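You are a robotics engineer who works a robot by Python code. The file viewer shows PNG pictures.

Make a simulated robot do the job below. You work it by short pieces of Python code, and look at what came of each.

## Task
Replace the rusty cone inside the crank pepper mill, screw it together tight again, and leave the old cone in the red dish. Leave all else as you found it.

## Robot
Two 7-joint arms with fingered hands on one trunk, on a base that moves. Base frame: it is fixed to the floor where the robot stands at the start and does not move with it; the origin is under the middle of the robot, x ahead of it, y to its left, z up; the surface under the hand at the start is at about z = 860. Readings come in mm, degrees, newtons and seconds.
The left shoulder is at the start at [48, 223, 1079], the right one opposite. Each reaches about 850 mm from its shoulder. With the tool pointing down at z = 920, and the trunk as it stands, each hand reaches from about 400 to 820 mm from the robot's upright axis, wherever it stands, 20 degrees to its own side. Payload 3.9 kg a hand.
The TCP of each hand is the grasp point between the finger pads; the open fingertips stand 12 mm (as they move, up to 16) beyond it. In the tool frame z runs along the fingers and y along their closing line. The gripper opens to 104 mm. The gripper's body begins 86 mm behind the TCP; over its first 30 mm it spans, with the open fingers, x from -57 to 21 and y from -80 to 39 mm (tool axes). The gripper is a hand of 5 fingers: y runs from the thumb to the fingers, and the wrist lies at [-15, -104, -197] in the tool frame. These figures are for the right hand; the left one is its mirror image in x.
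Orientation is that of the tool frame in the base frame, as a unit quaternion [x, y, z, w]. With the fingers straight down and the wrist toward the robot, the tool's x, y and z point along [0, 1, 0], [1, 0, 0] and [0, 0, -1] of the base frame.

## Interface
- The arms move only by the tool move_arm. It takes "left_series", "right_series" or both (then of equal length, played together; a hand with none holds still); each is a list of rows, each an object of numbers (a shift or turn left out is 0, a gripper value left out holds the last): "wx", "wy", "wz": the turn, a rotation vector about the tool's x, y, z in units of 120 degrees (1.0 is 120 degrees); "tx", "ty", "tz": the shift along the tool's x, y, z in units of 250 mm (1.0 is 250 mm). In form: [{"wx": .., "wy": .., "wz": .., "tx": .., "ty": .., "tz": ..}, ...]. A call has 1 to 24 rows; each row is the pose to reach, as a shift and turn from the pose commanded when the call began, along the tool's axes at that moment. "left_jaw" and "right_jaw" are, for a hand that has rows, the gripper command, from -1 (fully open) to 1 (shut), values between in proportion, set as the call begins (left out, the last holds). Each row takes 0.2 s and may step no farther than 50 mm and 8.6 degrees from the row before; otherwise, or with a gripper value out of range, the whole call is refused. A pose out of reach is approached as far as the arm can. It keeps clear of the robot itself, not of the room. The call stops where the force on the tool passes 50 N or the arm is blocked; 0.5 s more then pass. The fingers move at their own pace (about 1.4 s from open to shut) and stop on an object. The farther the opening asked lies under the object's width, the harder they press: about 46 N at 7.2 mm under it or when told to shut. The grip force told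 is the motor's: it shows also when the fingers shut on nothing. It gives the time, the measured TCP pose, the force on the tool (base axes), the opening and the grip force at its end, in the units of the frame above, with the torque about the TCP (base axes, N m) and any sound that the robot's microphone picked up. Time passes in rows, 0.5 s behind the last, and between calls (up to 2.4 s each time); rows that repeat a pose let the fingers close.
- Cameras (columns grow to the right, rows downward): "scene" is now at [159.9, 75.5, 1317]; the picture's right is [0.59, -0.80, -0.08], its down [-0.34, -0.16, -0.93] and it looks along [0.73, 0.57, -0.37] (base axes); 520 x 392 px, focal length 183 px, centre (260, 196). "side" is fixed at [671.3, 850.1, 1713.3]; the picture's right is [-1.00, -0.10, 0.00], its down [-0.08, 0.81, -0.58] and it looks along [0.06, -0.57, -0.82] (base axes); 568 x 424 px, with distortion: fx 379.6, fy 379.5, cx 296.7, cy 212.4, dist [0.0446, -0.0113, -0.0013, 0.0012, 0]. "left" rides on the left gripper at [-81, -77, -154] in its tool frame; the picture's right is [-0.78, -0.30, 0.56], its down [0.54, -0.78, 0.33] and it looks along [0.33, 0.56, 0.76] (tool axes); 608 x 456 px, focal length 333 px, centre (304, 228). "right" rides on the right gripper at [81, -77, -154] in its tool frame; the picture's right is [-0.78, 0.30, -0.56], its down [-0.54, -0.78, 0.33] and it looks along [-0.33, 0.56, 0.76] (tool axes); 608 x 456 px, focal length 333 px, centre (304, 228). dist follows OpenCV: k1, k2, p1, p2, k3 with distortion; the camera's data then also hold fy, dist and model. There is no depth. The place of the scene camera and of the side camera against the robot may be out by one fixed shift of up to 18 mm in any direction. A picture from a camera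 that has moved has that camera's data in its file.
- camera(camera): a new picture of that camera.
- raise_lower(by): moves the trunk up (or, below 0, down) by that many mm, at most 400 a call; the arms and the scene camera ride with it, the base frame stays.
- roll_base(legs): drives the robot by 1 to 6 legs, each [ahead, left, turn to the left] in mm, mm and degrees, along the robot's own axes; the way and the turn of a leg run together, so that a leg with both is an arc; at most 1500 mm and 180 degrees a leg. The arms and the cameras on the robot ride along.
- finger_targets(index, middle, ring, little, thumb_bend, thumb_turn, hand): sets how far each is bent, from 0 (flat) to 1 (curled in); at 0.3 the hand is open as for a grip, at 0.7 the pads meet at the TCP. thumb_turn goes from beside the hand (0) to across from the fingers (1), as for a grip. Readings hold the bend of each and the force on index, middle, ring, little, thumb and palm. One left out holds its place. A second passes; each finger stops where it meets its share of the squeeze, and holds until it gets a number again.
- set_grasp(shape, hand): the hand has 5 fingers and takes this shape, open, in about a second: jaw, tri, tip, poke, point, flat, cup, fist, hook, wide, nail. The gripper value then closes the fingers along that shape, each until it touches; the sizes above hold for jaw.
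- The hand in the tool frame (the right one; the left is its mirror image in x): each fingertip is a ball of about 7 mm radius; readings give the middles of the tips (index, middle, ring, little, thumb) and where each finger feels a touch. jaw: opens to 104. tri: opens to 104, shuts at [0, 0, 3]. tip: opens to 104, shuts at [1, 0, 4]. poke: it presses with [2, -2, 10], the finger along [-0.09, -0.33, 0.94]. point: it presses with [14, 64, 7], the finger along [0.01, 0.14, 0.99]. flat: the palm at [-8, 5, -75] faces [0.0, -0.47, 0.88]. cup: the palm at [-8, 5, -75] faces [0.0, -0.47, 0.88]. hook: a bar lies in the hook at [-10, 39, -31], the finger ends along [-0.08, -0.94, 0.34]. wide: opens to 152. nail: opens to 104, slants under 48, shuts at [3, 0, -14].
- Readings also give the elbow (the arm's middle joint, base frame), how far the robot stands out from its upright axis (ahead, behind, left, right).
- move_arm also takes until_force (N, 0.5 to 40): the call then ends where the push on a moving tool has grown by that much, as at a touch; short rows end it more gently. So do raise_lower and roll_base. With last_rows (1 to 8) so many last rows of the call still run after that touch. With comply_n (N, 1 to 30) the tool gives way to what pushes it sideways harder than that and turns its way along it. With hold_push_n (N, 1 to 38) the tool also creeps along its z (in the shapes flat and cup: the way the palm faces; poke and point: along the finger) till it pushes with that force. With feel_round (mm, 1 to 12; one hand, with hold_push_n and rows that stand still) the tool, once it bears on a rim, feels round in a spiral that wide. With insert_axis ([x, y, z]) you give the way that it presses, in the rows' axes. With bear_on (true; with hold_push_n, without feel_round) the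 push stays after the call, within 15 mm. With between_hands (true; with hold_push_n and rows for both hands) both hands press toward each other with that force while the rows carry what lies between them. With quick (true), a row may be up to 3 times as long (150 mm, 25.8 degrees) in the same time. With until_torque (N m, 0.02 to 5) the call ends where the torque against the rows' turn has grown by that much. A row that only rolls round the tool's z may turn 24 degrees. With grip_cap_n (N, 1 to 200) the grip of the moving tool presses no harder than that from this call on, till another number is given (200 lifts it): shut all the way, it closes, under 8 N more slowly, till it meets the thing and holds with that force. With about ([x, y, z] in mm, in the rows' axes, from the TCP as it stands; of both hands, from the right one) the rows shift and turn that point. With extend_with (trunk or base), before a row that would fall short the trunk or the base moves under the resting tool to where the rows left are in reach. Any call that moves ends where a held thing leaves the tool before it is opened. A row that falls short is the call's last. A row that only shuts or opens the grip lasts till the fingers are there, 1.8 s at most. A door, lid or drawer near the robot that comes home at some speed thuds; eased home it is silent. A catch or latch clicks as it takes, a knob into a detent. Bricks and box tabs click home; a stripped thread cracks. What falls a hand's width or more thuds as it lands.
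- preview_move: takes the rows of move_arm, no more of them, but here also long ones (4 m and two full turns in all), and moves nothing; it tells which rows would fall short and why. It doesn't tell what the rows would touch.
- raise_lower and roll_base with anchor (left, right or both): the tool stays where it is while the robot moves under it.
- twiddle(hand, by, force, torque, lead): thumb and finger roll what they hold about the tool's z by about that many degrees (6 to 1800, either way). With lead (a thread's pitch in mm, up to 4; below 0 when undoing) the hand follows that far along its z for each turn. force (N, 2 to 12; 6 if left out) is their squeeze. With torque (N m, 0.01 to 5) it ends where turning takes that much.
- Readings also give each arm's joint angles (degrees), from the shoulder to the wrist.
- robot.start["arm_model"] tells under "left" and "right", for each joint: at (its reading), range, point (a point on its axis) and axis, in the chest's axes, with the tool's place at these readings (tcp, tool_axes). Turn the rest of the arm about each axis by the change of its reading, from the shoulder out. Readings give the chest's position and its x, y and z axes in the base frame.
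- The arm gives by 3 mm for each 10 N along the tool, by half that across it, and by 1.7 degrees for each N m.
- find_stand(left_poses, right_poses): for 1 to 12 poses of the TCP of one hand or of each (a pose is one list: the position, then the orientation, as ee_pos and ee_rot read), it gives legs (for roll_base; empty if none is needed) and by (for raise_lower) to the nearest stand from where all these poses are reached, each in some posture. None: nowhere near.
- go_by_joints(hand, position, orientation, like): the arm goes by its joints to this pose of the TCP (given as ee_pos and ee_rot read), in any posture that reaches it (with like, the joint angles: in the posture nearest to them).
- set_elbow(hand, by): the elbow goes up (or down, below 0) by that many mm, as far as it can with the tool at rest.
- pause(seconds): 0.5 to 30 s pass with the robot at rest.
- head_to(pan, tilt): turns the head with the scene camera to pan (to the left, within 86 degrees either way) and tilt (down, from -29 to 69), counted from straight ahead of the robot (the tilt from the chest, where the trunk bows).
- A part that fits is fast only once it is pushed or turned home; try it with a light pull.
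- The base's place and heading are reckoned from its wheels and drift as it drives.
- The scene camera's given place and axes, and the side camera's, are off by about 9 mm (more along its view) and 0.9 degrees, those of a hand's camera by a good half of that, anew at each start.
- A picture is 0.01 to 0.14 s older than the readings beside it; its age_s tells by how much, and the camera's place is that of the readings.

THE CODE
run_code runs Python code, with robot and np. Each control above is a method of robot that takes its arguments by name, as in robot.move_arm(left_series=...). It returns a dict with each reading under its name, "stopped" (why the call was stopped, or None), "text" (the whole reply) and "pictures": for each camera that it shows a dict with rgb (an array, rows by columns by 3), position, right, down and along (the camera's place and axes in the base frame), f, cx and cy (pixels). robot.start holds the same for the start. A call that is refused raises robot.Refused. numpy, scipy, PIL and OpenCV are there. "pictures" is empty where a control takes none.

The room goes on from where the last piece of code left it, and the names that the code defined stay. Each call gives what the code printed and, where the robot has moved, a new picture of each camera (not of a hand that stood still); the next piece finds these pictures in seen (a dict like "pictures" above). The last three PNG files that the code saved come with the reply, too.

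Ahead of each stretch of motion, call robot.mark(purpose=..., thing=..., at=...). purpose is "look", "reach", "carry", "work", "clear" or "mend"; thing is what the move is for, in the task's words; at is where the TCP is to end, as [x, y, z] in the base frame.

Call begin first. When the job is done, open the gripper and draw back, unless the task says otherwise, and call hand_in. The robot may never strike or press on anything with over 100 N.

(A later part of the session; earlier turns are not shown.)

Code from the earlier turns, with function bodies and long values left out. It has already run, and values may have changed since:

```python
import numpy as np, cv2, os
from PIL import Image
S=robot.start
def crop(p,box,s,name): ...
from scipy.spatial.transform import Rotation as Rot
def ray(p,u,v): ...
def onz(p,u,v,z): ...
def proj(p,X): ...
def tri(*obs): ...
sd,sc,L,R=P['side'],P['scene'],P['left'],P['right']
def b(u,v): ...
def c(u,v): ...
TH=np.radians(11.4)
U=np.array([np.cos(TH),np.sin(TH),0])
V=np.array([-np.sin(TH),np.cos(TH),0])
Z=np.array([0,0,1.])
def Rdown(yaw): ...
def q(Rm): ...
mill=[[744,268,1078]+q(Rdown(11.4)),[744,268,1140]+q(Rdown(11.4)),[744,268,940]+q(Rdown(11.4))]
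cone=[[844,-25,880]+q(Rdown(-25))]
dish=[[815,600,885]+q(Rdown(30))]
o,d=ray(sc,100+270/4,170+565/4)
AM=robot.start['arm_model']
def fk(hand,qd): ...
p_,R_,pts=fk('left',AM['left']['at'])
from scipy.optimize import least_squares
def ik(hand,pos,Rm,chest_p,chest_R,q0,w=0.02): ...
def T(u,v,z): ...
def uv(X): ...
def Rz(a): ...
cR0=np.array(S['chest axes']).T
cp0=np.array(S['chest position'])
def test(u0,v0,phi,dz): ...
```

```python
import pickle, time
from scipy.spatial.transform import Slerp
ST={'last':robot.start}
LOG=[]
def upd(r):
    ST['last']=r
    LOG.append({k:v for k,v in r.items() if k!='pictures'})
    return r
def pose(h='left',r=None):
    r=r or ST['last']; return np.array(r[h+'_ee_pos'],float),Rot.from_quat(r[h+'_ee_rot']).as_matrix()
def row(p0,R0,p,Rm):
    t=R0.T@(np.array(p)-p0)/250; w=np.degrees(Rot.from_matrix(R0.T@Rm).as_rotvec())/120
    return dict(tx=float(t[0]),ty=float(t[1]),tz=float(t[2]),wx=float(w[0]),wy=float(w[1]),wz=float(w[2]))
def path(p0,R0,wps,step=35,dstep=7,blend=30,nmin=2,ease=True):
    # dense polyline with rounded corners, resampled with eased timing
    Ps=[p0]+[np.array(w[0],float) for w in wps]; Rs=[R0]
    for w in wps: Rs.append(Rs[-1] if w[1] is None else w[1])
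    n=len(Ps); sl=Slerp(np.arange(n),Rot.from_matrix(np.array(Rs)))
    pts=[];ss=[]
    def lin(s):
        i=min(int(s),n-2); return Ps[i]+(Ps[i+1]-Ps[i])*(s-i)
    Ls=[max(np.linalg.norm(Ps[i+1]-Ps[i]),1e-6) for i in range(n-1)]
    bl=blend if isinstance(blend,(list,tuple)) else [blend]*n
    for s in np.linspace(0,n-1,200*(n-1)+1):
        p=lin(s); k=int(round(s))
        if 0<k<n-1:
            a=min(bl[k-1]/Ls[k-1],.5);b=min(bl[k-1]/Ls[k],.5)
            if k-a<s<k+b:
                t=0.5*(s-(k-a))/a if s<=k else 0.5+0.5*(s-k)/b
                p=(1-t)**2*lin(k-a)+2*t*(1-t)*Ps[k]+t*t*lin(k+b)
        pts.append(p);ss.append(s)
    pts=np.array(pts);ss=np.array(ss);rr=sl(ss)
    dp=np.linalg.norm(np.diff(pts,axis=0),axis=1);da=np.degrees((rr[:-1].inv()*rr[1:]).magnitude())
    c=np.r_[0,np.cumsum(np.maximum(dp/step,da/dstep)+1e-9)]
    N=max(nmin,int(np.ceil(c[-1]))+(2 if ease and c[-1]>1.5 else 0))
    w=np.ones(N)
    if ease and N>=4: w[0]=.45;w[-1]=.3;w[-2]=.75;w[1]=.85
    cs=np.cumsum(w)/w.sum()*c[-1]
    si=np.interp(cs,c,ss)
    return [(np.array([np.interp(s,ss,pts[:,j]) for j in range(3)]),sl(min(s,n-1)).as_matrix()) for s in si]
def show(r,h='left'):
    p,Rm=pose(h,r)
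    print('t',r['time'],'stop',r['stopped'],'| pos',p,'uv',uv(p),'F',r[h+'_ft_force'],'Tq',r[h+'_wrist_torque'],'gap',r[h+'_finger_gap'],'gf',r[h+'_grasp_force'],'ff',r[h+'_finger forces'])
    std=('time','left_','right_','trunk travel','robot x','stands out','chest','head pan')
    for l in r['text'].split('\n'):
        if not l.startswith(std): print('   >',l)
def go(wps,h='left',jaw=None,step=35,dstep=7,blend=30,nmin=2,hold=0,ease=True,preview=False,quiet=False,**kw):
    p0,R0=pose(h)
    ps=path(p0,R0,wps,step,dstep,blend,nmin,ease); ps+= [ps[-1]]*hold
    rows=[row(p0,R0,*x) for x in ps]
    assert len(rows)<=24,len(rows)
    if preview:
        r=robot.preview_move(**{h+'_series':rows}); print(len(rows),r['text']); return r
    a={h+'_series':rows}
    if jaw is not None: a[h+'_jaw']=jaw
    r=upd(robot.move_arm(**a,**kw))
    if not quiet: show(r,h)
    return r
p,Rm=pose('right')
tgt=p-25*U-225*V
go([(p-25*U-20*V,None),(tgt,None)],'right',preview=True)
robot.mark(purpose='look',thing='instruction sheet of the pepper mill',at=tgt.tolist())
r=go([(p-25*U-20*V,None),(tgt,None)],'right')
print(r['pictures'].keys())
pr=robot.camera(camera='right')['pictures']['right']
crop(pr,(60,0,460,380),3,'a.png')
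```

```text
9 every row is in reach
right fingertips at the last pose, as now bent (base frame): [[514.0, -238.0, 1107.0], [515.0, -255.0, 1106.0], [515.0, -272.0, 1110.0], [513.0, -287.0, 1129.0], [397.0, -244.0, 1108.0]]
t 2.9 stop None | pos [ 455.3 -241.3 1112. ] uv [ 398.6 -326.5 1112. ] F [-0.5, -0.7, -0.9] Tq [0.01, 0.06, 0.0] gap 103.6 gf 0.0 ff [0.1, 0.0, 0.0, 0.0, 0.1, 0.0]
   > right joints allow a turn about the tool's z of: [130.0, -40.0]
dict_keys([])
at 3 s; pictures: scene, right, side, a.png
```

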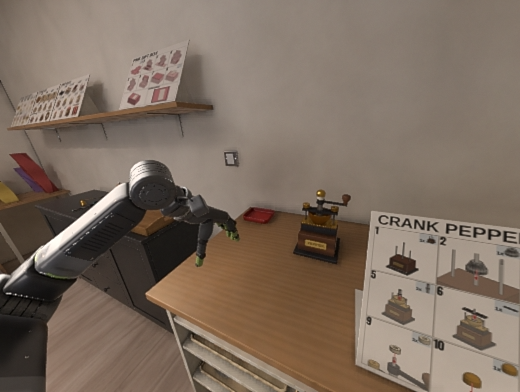

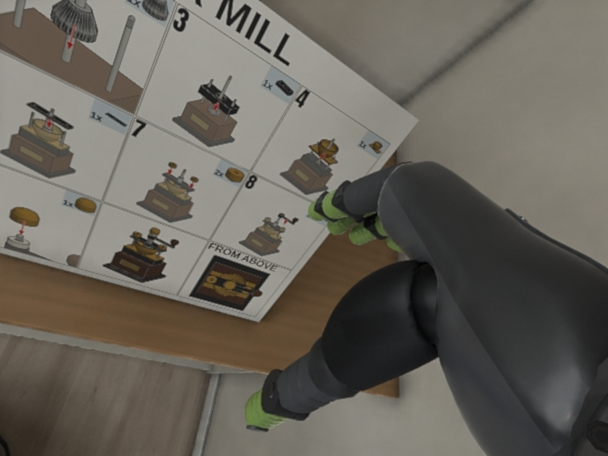

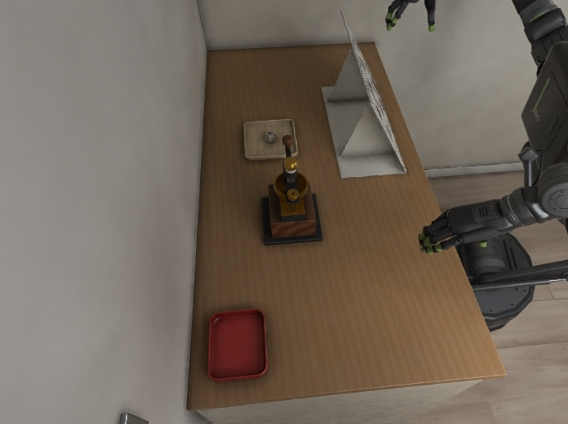

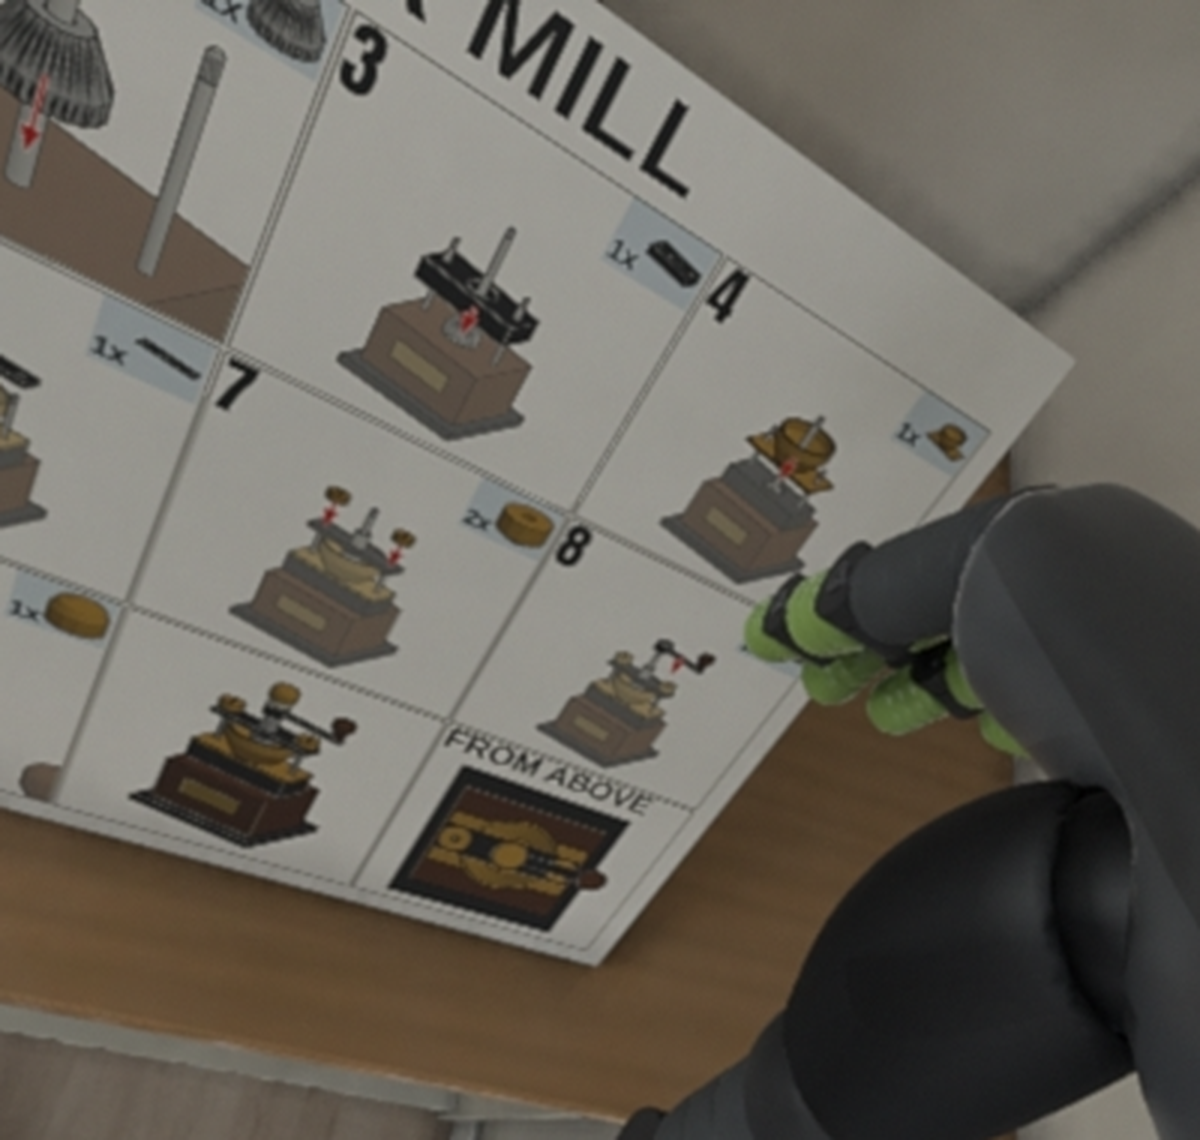

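```python
def rect(img,quad,w,h):
    H=cv2.getPerspectiveTransform(np.float32(quad),np.float32([[0,0],[w,0],[w,h],[0,h]]))
    return cv2.warpPerspective(img,H,(w,h),flags=cv2.INTER_CUBIC)
f=lambda u,v:(60+u/3,v/3)
im=rect(pr['rgb'],[f(352,8),f(990,430),f(590,948),f(60,792)],1000,1400)
Image.fromarray(np.clip(im*1.5,0,255).astype(np.uint8)).save('a.png')
im=rect(R['rgb'],[f(420,130),f(790,360),f(390,968),f(95,893)],500,1400)
im2=rect(pr['rgb'],[(-40,-110),f(352,8),f(60,792),(-30,238)],500,1400)
Image.fromarray(np.clip(np.hstack([im,im2])*1.5,0,255).astype(np.uint8)).save('b.png')
crop(seen['scene'],(420,225,520,392),8,'c.png')
r=upd(robot.camera(camera='left'));print(r['text'])
```

```text
taken
at 3 s; pictures: a.png, b.png, c.png
```

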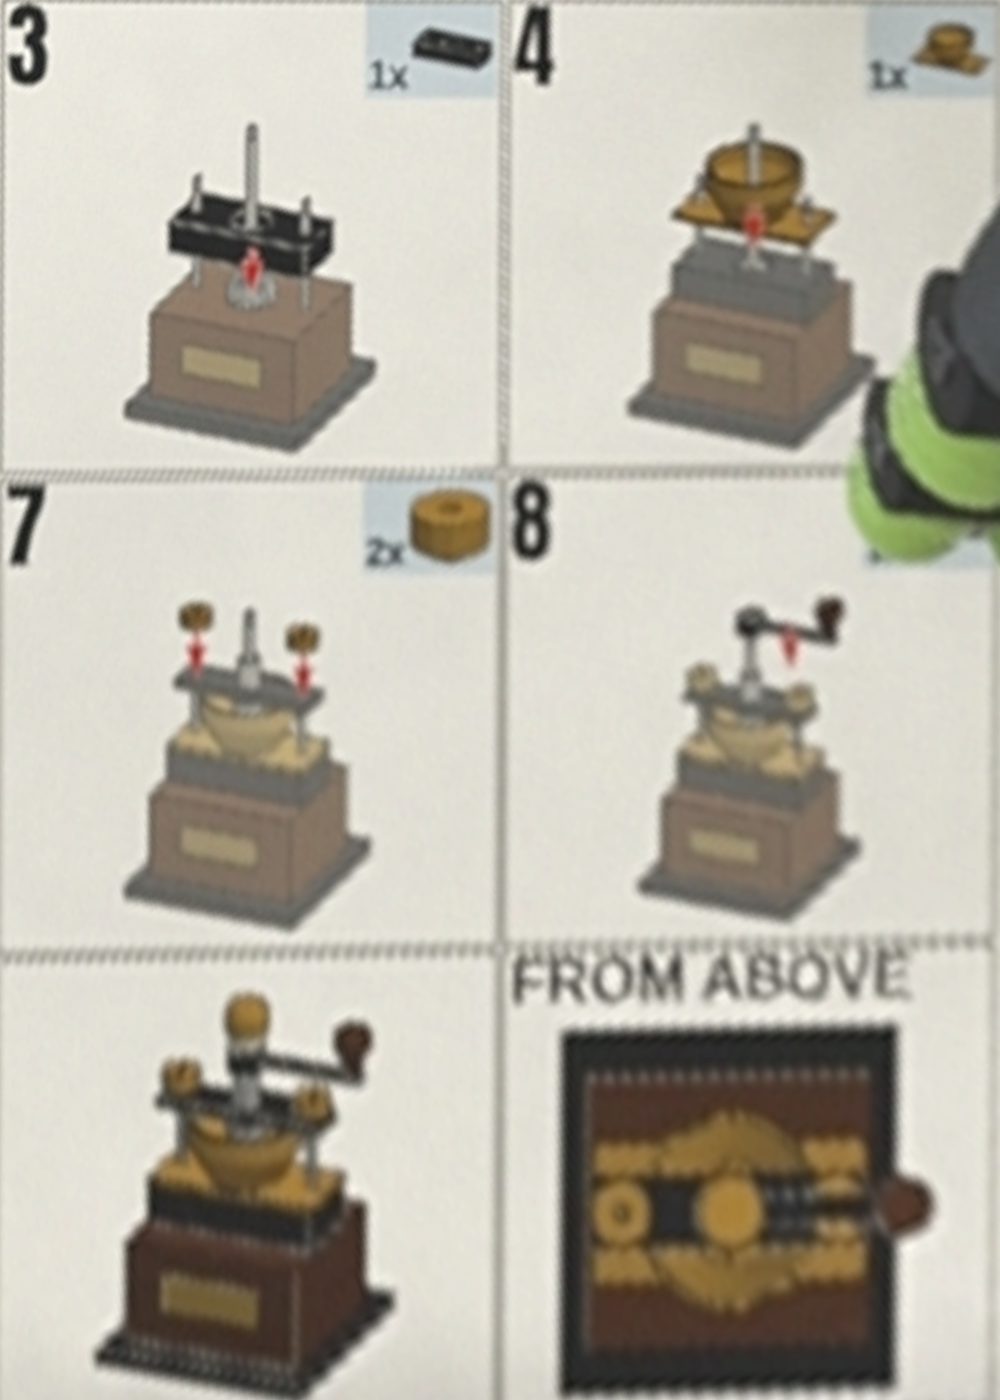

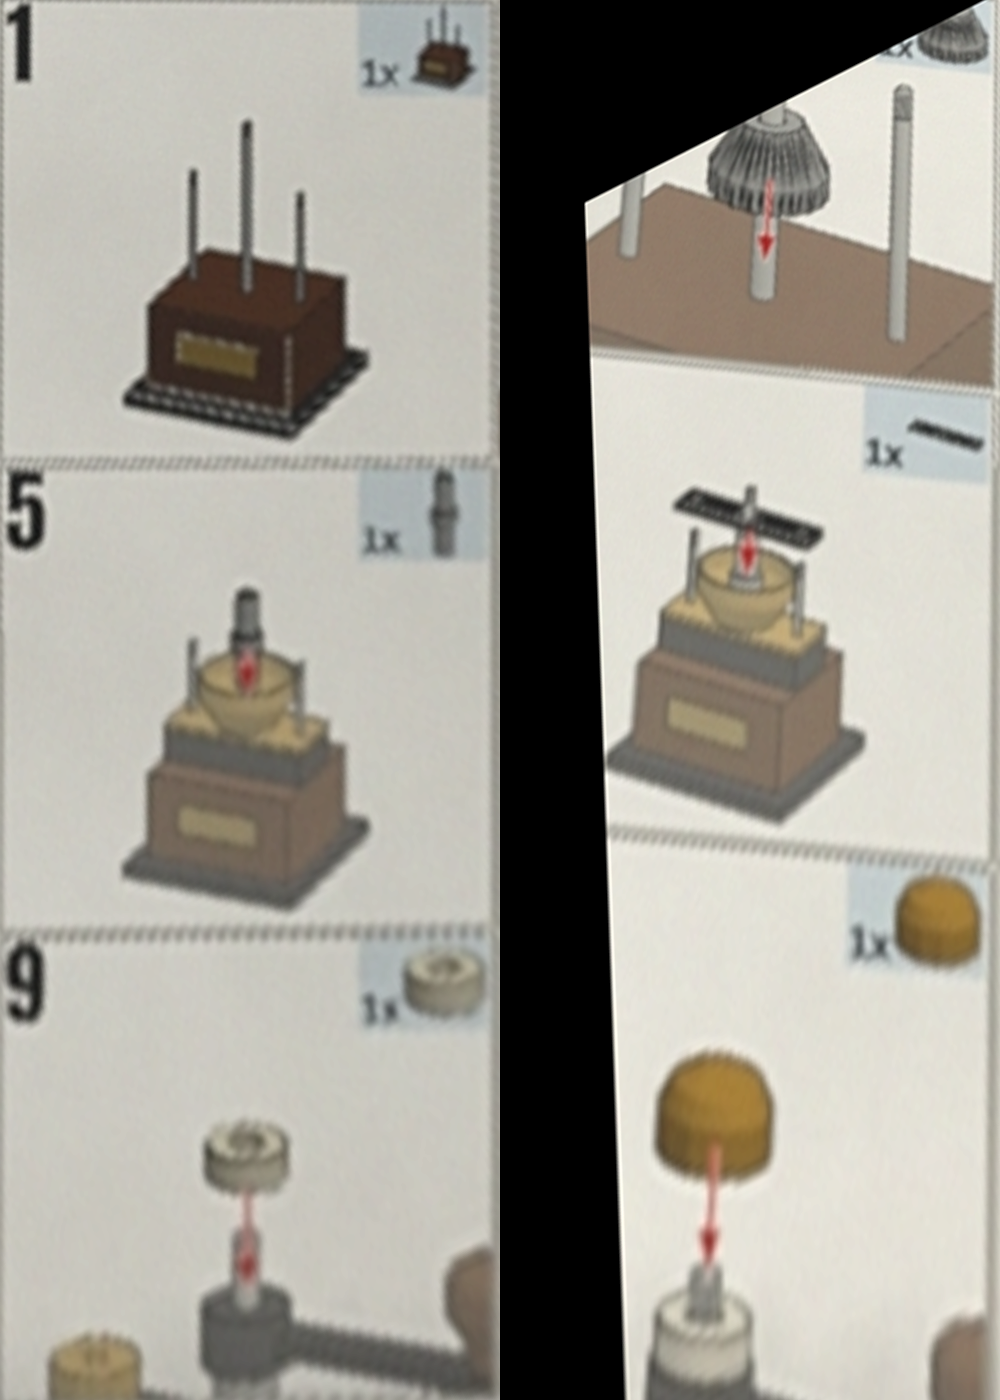

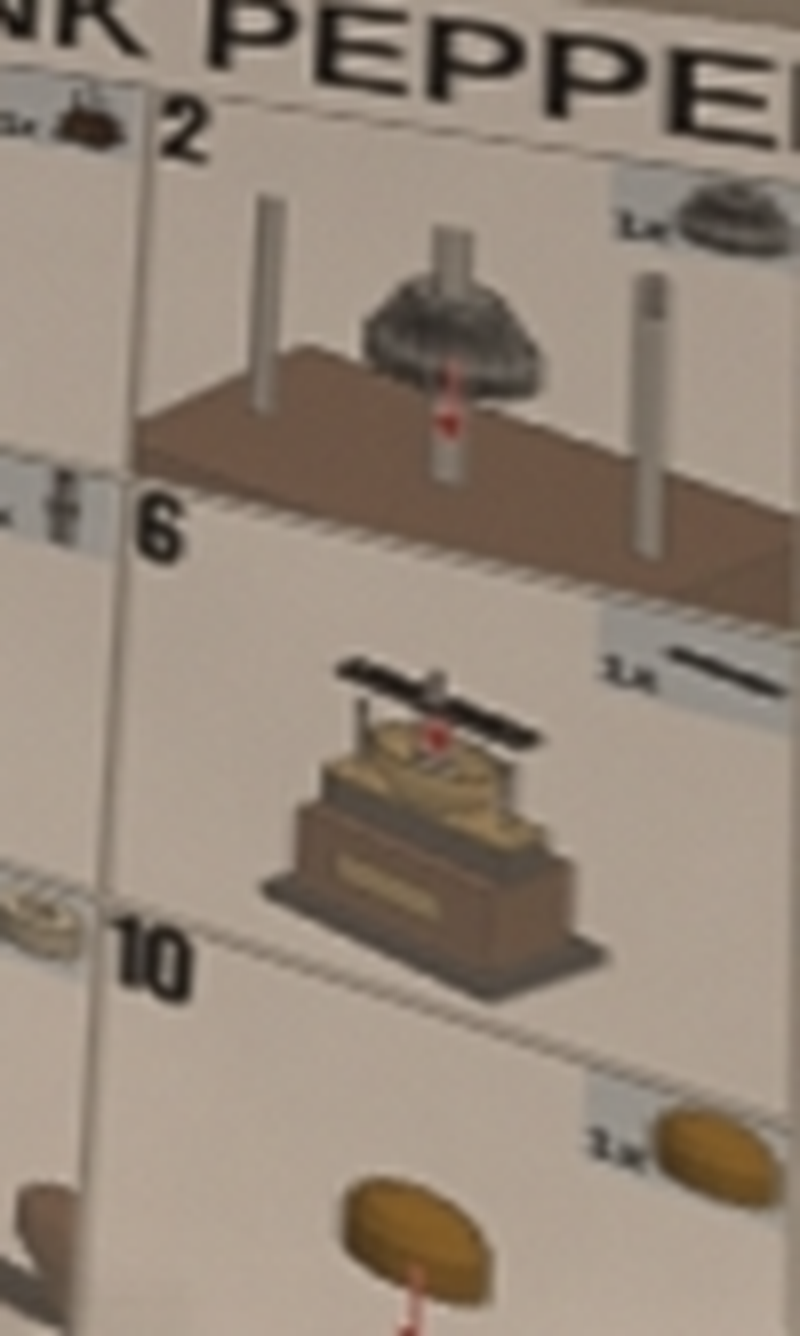

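```python
LOG.pop(); ST['last']=LOG[-1]
def cam(n='left'): return robot.camera(camera=n)['pictures'][n]
PICS={'L0':L,'sd0':sd,'sc0':sc}
p,Rm=pose('left')
robot.mark(purpose='reach',thing='cap nut of the pepper mill',at=(p+[0,0,150]).tolist())
r=upd(robot.raise_lower(by=150)); print(r['text'])
```

```text
time: 5.3
left_ee_pos: [391.2, 412.5, 1171.4]
left_ee_rot: [0.707, 0.707, -0.002, -0.001]
left_ft_force: [-1.2, -0.9, 0.3]
left_wrist_torque: [0.0, 0.03, 0.0]
left_finger_gap: 103.4
left_grasp_force: 0.1
left_shape: jaw
left_bend: [0.3, 0.3, 0.3, 0.3, 0.3, 0.97]
left_finger forces: [0.1, 0.0, 0.0, 0.0, 0.0, 0.0]
left_fingertips: [[-5.2, 58.0, 3.2], [11.0, 59.2, 4.0], [27.6, 60.4, -0.2], [42.8, 57.2, -19.2], [-0.1, -58.0, 2.1]]
left_joint angles: [13.3, 99.1, 7.2, 116.0, 90.2, -71.1, 28.4]
left_elbow: [22.4, 542.8, 1289.1]
right_ee_pos: [454.1, -242.8, 1259.5]
right_ee_rot: [0.707, 0.707, -0.002, 0.0]
right_ft_force: [0.0, -0.3, -0.2]
right_wrist_torque: [-0.02, -0.01, 0.02]
right_finger_gap: 103.6
right_grasp_force: 0.2
right_shape: jaw
right_bend: [0.3, 0.3, 0.3, 0.3, 0.3, 0.97]
right_finger forces: [0.0, 0.1, 0.1, 0.0, 0.0, 0.0]
right_fingertips: [[5.6, 57.8, 3.2], [-10.9, 59.2, 4.5], [-28.8, 59.6, 0.6], [-43.3, 57.5, -18.7], [-0.8, -58.5, 2.1]]
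right_joint angles: [108.9, 54.2, -70.6, 107.0, -99.1, 97.2, -129.6]
right_elbow: [204.7, -478.0, 1309.4]
trunk travel left (down, up): [-350.0, 41.0]
robot x, y, heading: [1.2, -1.8, 0.0]
stands out: [532.0, 336.0, 617.0, 551.0]
chest position: [-27.5, -0.3, 1234.5]
chest axes: [[1.0, 0.0, -0.0082], [0.0, 1.0, -0.0008], [0.0082, 0.0007, 1.0]]
head pan, tilt: [36.5, 15.5]
at 5 s; pictures: scene, right, left, side
```

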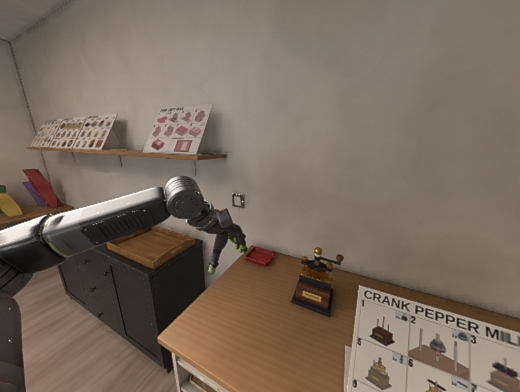

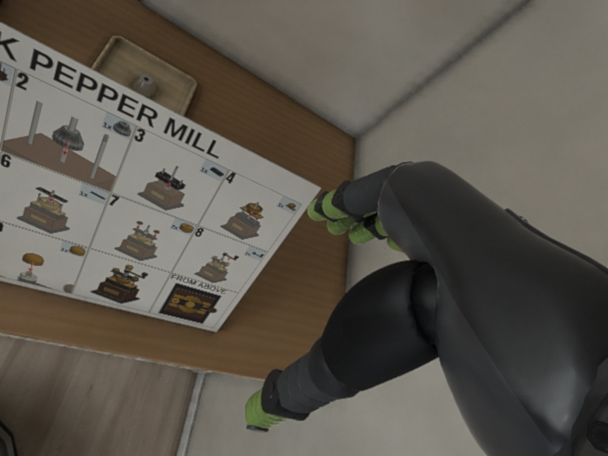

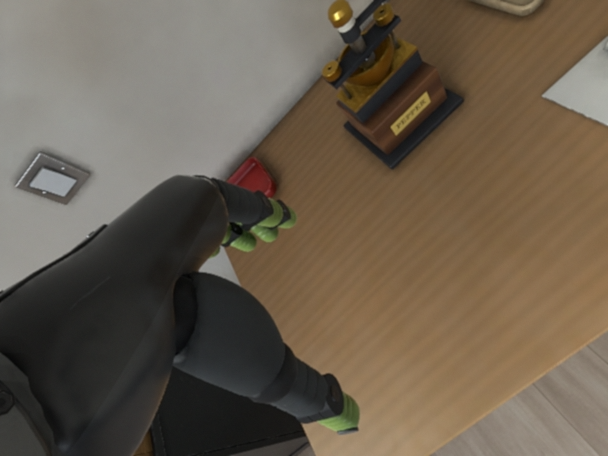

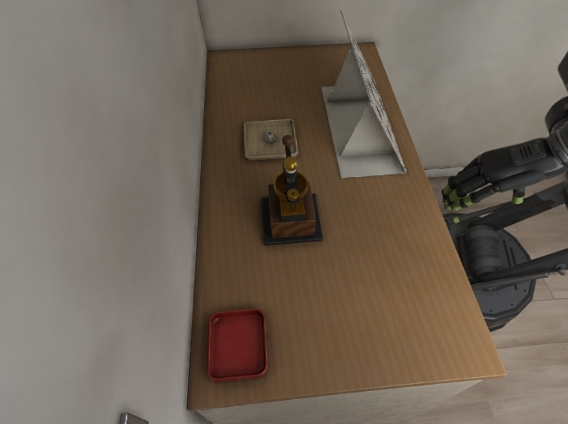

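```python
PICS['L1']=seen['left'];PICS['R1']=seen['right'];PICS['sc1']=seen['scene']
cR0=np.array(r['chest axes']).T; cp0=np.array(r['chest position'])
print('new cone',tri((seen['right'],145,80),(sd,269.8,134)))
L1=seen['left']
print('cap',tri((L1,340,13),b(493,445)),'nutL',tri((L1,333,72),b(510,660)))
print('sheet TR',tri((seen['right'],322,188),(pr,418,120),(sd,341,10)))
test(85,90,-52,0)
test(85,110,-58,0)
crop(L1,(290,0,480,180),6,'a.png')
crop(seen['right'],(80,30,210,130),6,'b.png')
```

```text
new cone (array([833.4,  -4.6, 894.1]), [7.6, 7.6])
cap (array([ 738.6,  286.1, 1080.8]), [9.5, 9.5]) nutL (array([ 727.7,  332. , 1030.1]), [9.9, 9.9])
sheet TR (array([ 652.7, -290.6, 1129.3]), [1.6, 4.6, 5.0])
stand 85 90 -52 0 shoulder [ 266.   216.8 1234. ]
   capup [  40.   74.   -8.  100.   48. -105.   51.] 0.0 elbow [ 560.  352. 1177.]
   cap [  20.   67.    7.  103.   40. -100.   51.] 0.0 elbow [ 542.  356. 1125.]
   low [  5.  52.  13. 101.  24. -87.  48.] 0.0 elbow [ 493.  349. 1038.]
   nutR [ 27.  62.  -7. 101.  34. -97.  57.] 0.0 elbow [ 548.  326. 1107.]
   cone [ 58.  27. -30.  39.  30. -55.  15.] 0.0 elbow [ 535.   96. 1091.]
   dish [  0.  70.  15.  39.  50. -49.  26.] 0.0 elbow [ 522.  392. 1128.]
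   p1 [ 12.  94. -53. 130.  23. -68. 117.] 0.0 elbow [ 531.  411. 1244.]
   p2 [  97.  135. -128.  125.   27.  -46.   71.] 0.0 elbow [ 323.  538. 1199.]
   p3 [ 45. 105. -92.  94.  42. -24.  87.] 0.1 elbow [ 491.  452. 1282.]
   p4 [ 14. 114. -96.  98. 127.  20.  13.] 0.0 elbow [ 489.  430. 1349.]
stand 85 110 -58 0 shoulder [ 278.3  217.2 1234. ]
   capup [ 41.  97. -24. 103.  65. -89.  64.] 0.0 elbow [ 552.  395. 1270.]
   cap [ 38. 100. -37. 106.  63. -75.  73.] 0.0 elbow [ 545.  402. 1282.]
   low [ 22.  95. -44. 104.  49. -60.  88.] 0.0 elbow [ 561.  384. 1254.]
   nutR [  15.   61.    9.  103.   31. -100.   55.] 0.0 elbow [ 554.  321. 1090.]
   cone [ 54.  33. -27.  45.  30. -57.  19.] 0.0 elbow [ 547.  107. 1082.]
   dish [-11.  61.  48.  46.  34. -57.  21.] 0.0 elbow [ 520.  387. 1092.]
   p1 [ 17.  98. -64. 132.  22. -67. 125.] 0.0 elbow [ 556.  390. 1266.]
   p2 [ 102.  147. -128.  127.   28.  -50.   63.] 0.0 elbow [ 304.  537. 1168.]
   p3 [-21. 116. -61.  97. 156.  19.   4.] 0.0 elbow [ 565.  331. 1349.]
   p4 [  21.  116. -108.  100.  126.   24.   16.] 0.0 elbow [ 508.  420. 1354.]
at 5 s; pictures: a.png, b.png
```

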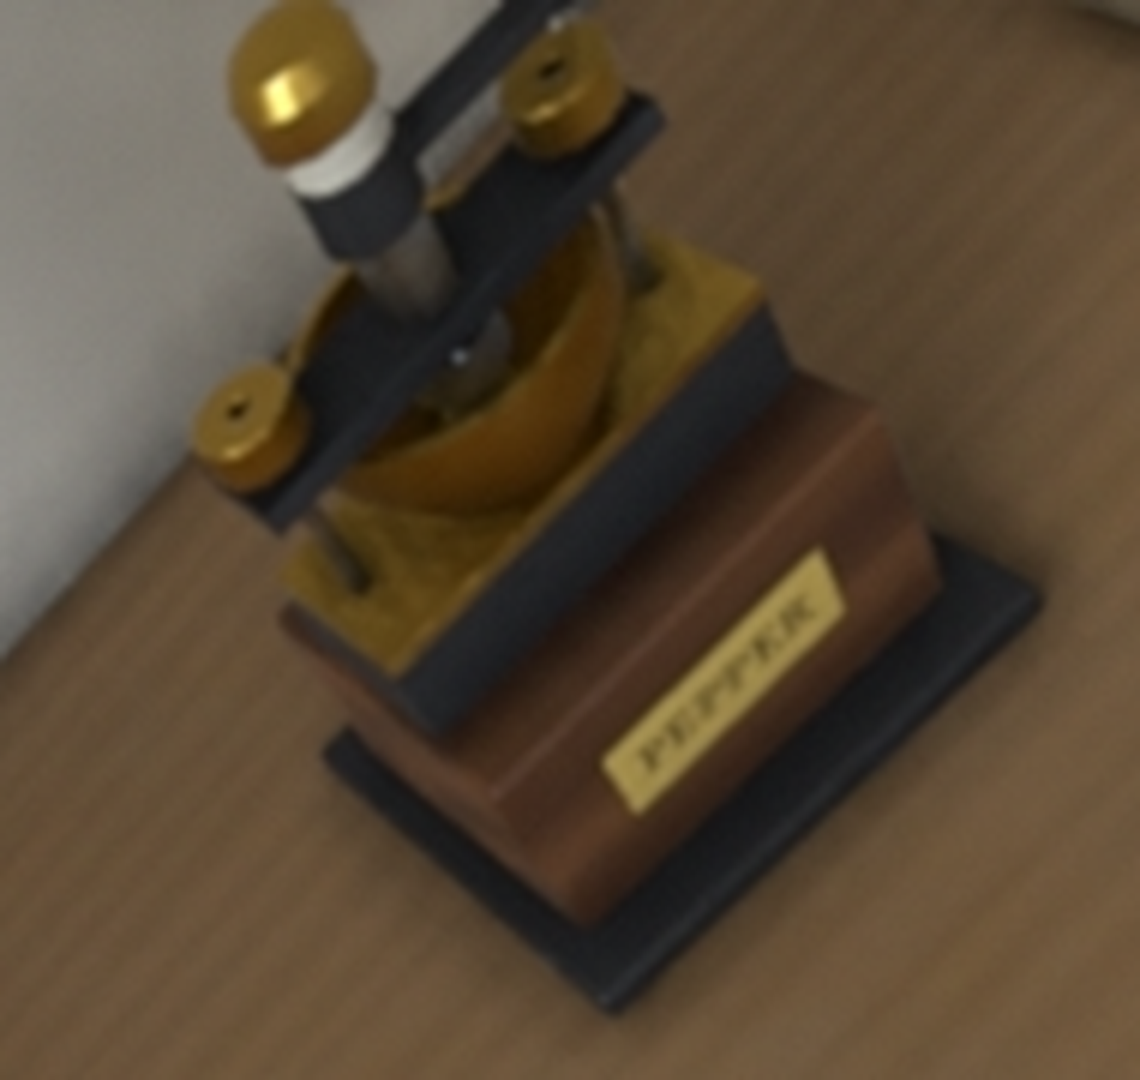

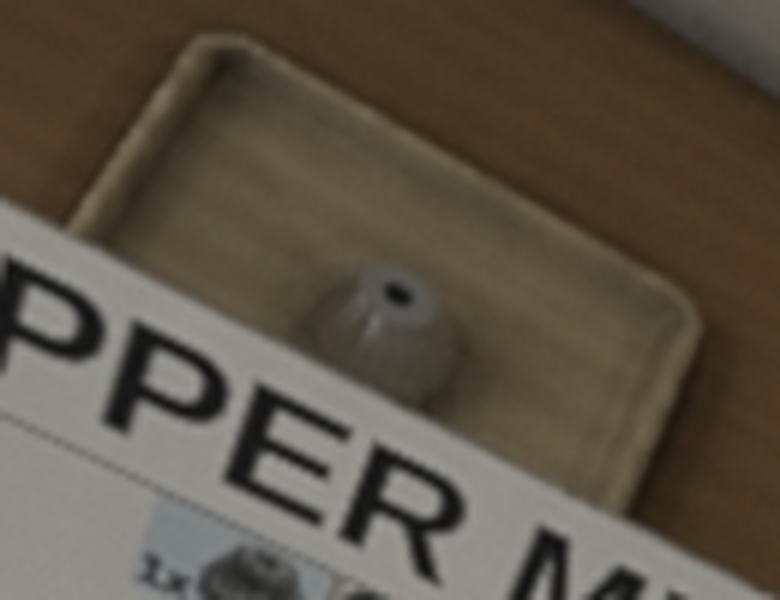

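```python
th=np.radians(-41.6); d=T(82,105,0)[:2]-np.array([1.2,-1.8])
A=np.array([[np.sin(th),-(1-np.cos(th))],[1-np.cos(th),np.sin(th)]])/th
al=np.linalg.solve(A,d); print(d,al)
robot.mark(purpose='reach',thing='cap nut of the pepper mill',at=[626,168,1171])
r=upd(robot.roll_base(legs=[[float(al[0]),float(al[1]),-41.6]])); print(r['text'])
```

```text
[ 58.4 120.9] [ 11.9 136.8]
time: 7.8
left_ee_pos: [623.6, 175.4, 1173.0]
left_ee_rot: [0.911, 0.413, 0.0, -0.002]
left_ft_force: [-0.4, -0.3, 0.5]
left_wrist_torque: [-0.01, 0.01, -0.04]
left_finger_gap: 103.4
left_grasp_force: 0.1
left_shape: jaw
left_bend: [0.3, 0.3, 0.3, 0.3, 0.3, 0.97]
left_finger forces: [0.1, 0.1, 0.0, 0.0, 0.0, 0.0]
left_fingertips: [[-5.2, 58.0, 3.2], [11.0, 59.2, 4.0], [27.6, 60.4, -0.2], [42.8, 57.2, -19.2], [-0.1, -58.0, 2.1]]
left_joint angles: [13.3, 99.2, 7.3, 116.0, 90.3, -71.1, 28.4]
left_elbow: [428.7, 522.1, 1292.3]
right_ee_pos: [239.7, -360.4, 1260.0]
right_ee_rot: [0.911, 0.413, -0.001, 0.0]
right_ft_force: [-0.8, 0.1, 0.3]
right_wrist_torque: [-0.01, 0.0, 0.03]
right_finger_gap: 103.6
right_grasp_force: 0.0
right_shape: jaw
right_bend: [0.3, 0.3, 0.3, 0.3, 0.3, 0.97]
right_finger forces: [0.0, 0.0, 0.0, 0.0, 0.0, 0.1]
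right_fingertips: [[5.6, 57.8, 3.2], [-10.9, 59.2, 4.5], [-28.8, 59.6, 0.6], [-43.3, 57.5, -18.7], [-0.8, -58.5, 2.1]]
right_joint angles: [108.9, 54.3, -70.6, 107.0, -99.1, 97.2, -129.7]
right_elbow: [-103.7, -374.3, 1305.9]
trunk travel left (down, up): [-349.0, 43.0]
robot x, y, heading: [59.9, 126.4, -41.3]
stands out: [531.0, 336.0, 616.0, 552.0]
chest position: [38.8, 141.6, 1234.4]
chest axes: [[0.7523, -0.6588, -0.0077], [0.6589, 0.7523, 0.0001], [0.0057, -0.0051, 1.0]]
head pan, tilt: [36.5, 15.5]
at 8 s; pictures: scene, right, left, side
```

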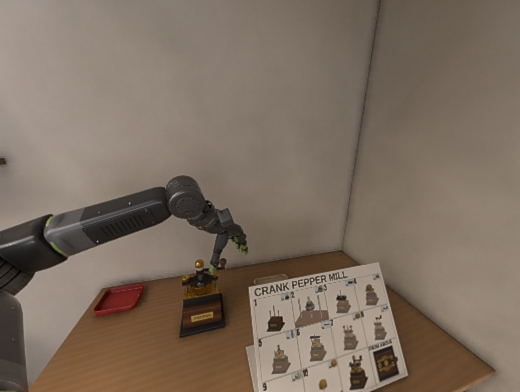

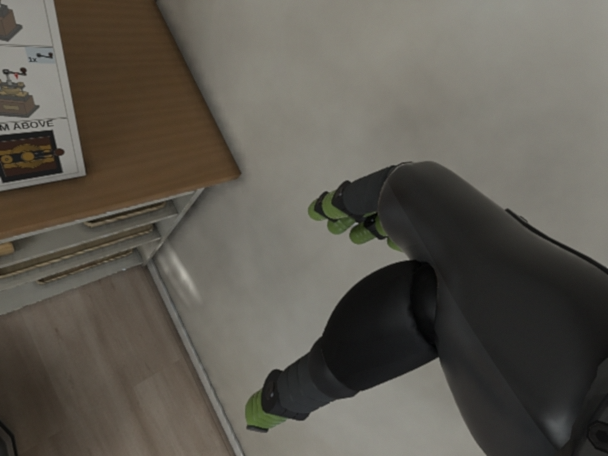

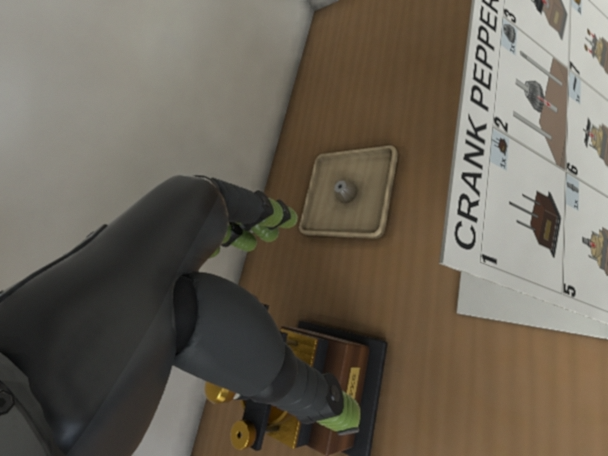

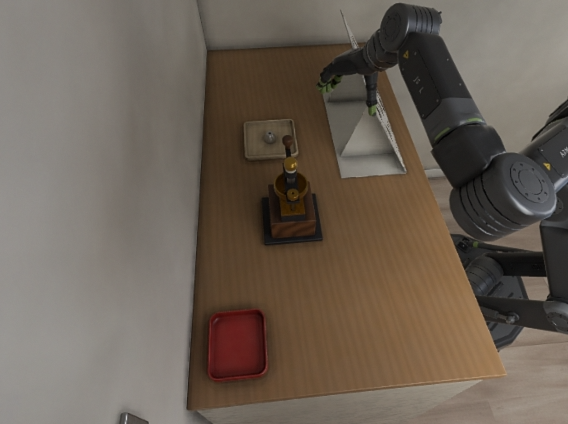

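```python
PICS['L2']=seen['left'];PICS['sc2']=seen['scene'];PICS['sd2']=seen['side']
L2=seen['left']
crop(L2,(190,300,400,456),5.5,'a.png')
crop(L2,(290,135,410,250),8,'b.png')
print('nutL',tri((L2,239,434),(L1,290+237/6,412/6)))
print('cone',tri((L2,341,186),(PICS['R1'],80+398/6,30+294/6)))
print('plinth FR',tri((L2,386,341),(L1,290+1042/6,595/6),(L,130+1085/3.5,68/3.5)))
for k in ('L0','L1','L2'):
    p=PICS[k]; print(p['position'],p['along'])
p,Rm=pose(); print(Rm.T@(L2['position']-p), Rm.T@L2['right']*1000,Rm.T@L2['down']*1000,Rm.T@L2['along']*1000)
```

```text
nutL (array([ 729.4,  342.1, 1031.7]), [3.7, 3.7])
cone (array([855.4,   5.5, 865.4]), [2.1, 2.1])
plinth FR (array([682.7, 207.6, 864.7]), [4.8, 3.8, 1.7])
[ 316.1  332.2 1175.9] [ 0.6  0.3 -0.8]
[ 315.5  332.2 1325.5] [ 0.6  0.3 -0.8]
[ 514.8  164.6 1326.3] [ 0.6 -0.1 -0.8]
[ -79.6  -75.3 -153.2] [-776.6 -297.   555.6] [ 535.1 -776.5  332.9] [332.5 555.8 761.9]
at 8 s; pictures: a.png, b.png
```

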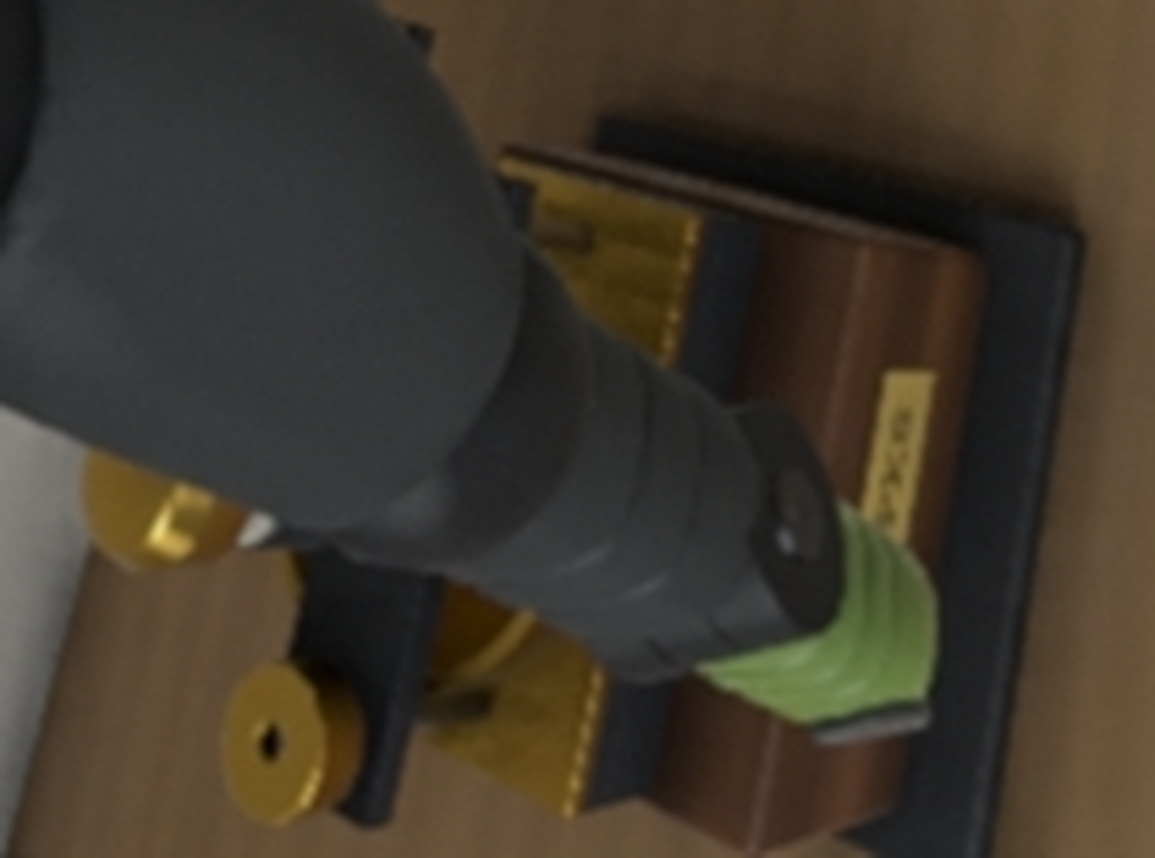

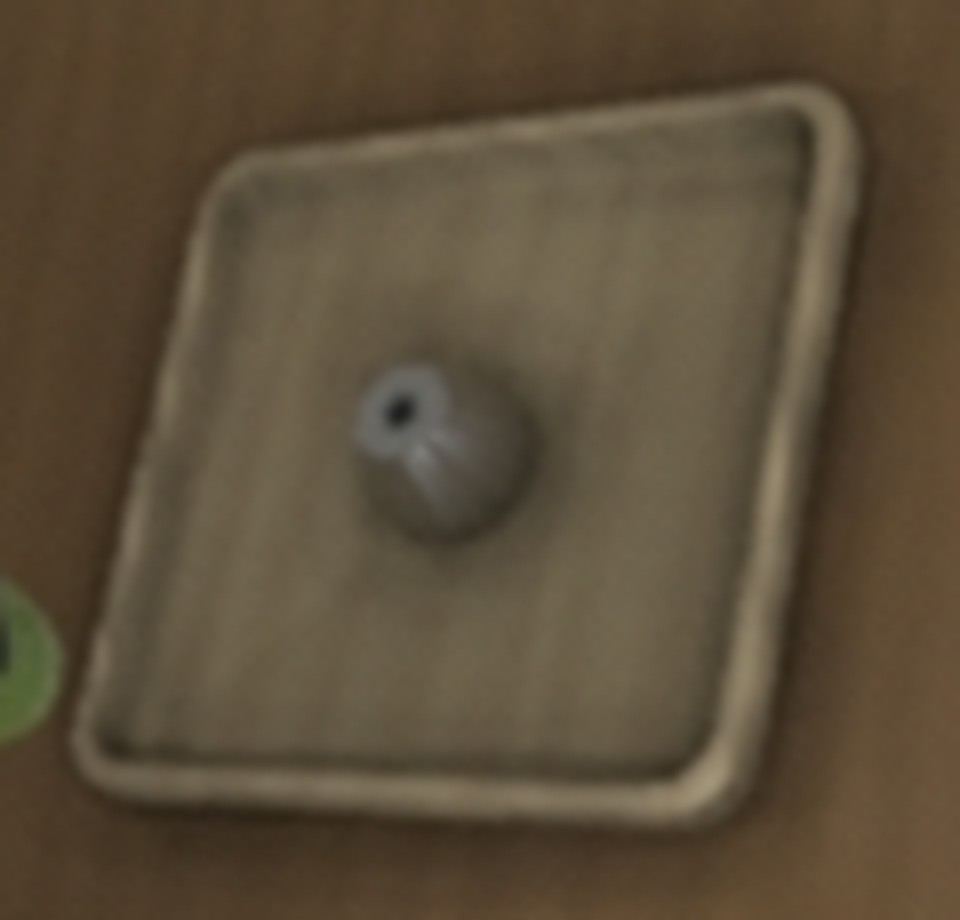

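```python
def jw(mm): return float(np.clip(1-2*mm/104,-1,1))
VIEW={}
def snap(name,extra=None):
    p=cam('left'); p=dict(p); p['tool']=pose('left'); p['tips']=np.array(ST['last']['left_fingertips']); p['gap']=ST['last']['left_finger_gap']
    VIEW[name]=p; return p
L2=dict(L2);L2['tool']=pose('left');L2['tips']=np.array(ST['last']['left_fingertips']);VIEW['L2']=L2
R0=Rdown(11.4)
tgt=np.array([736,294,1148.])
robot.mark(purpose='reach',thing='cap nut of the pepper mill',at=tgt.tolist())
r=upd(robot.set_grasp(shape='tip',hand='left')); show(r); print(r['left_fingertips'])
go([(tgt,R0)],preview=True)
r=go([(tgt,R0)],jaw=jw(56)); print(r['left_fingertips'],r['left_joint angles'],r['left_elbow'],r['chest position'])
v=snap('cap1'); crop(v,(200,150,500,420),4,'a.png')
```

```text
t 8.7 stop None | pos [ 625.3  175.8 1172.2] uv [ 647.7   48.7 1172.2] F [-0.4, 0.1, -0.2] Tq [0.0, -0.02, 0.04] gap 101.4 gf 0.1 ff [0.0, 0.0, 0.0, 0.0, 0.1, 0.0]
[[0.2, 55.9, 3.3], [9.7, -3.5, -42.6], [25.5, -6.6, -51.3], [36.3, -9.2, -56.1], [-0.1, -58.0, 2.1]]
10 every row is in reach
left fingertips at the last pose, as now bent (base frame): [[791.0, 304.0, 1146.0], [731.0, 301.0, 1192.0], [724.0, 316.0, 1200.0], [720.0, 328.0, 1205.0], [678.0, 282.0, 1147.0]]
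t 11.7 stop None | pos [ 734.6  291.3 1148.2] uv [ 777.7  140.4 1148.2] F [0.6, 0.5, -0.1] Tq [-0.04, -0.03, -0.01] gap 55.8 gf 0.0 ff [0.1, 0.1, 0.0, 0.0, 0.0, 0.1]
   > left joints allow a turn about the tool's z of: [120.0, -130.0]
[[0.7, 34.6, 4.6], [9.4, -3.0, -47.6], [24.9, -6.6, -54.6], [36.0, -8.3, -61.0], [-0.1, -35.8, 3.1]] [6.5, 103.3, 2.9, 101.8, 71.3, -80.3, 65.8] [431.6, 514.6, 1311.1] [39.0, 142.0, 1231.7]
at 12 s; pictures: scene, left, side, a.png
```

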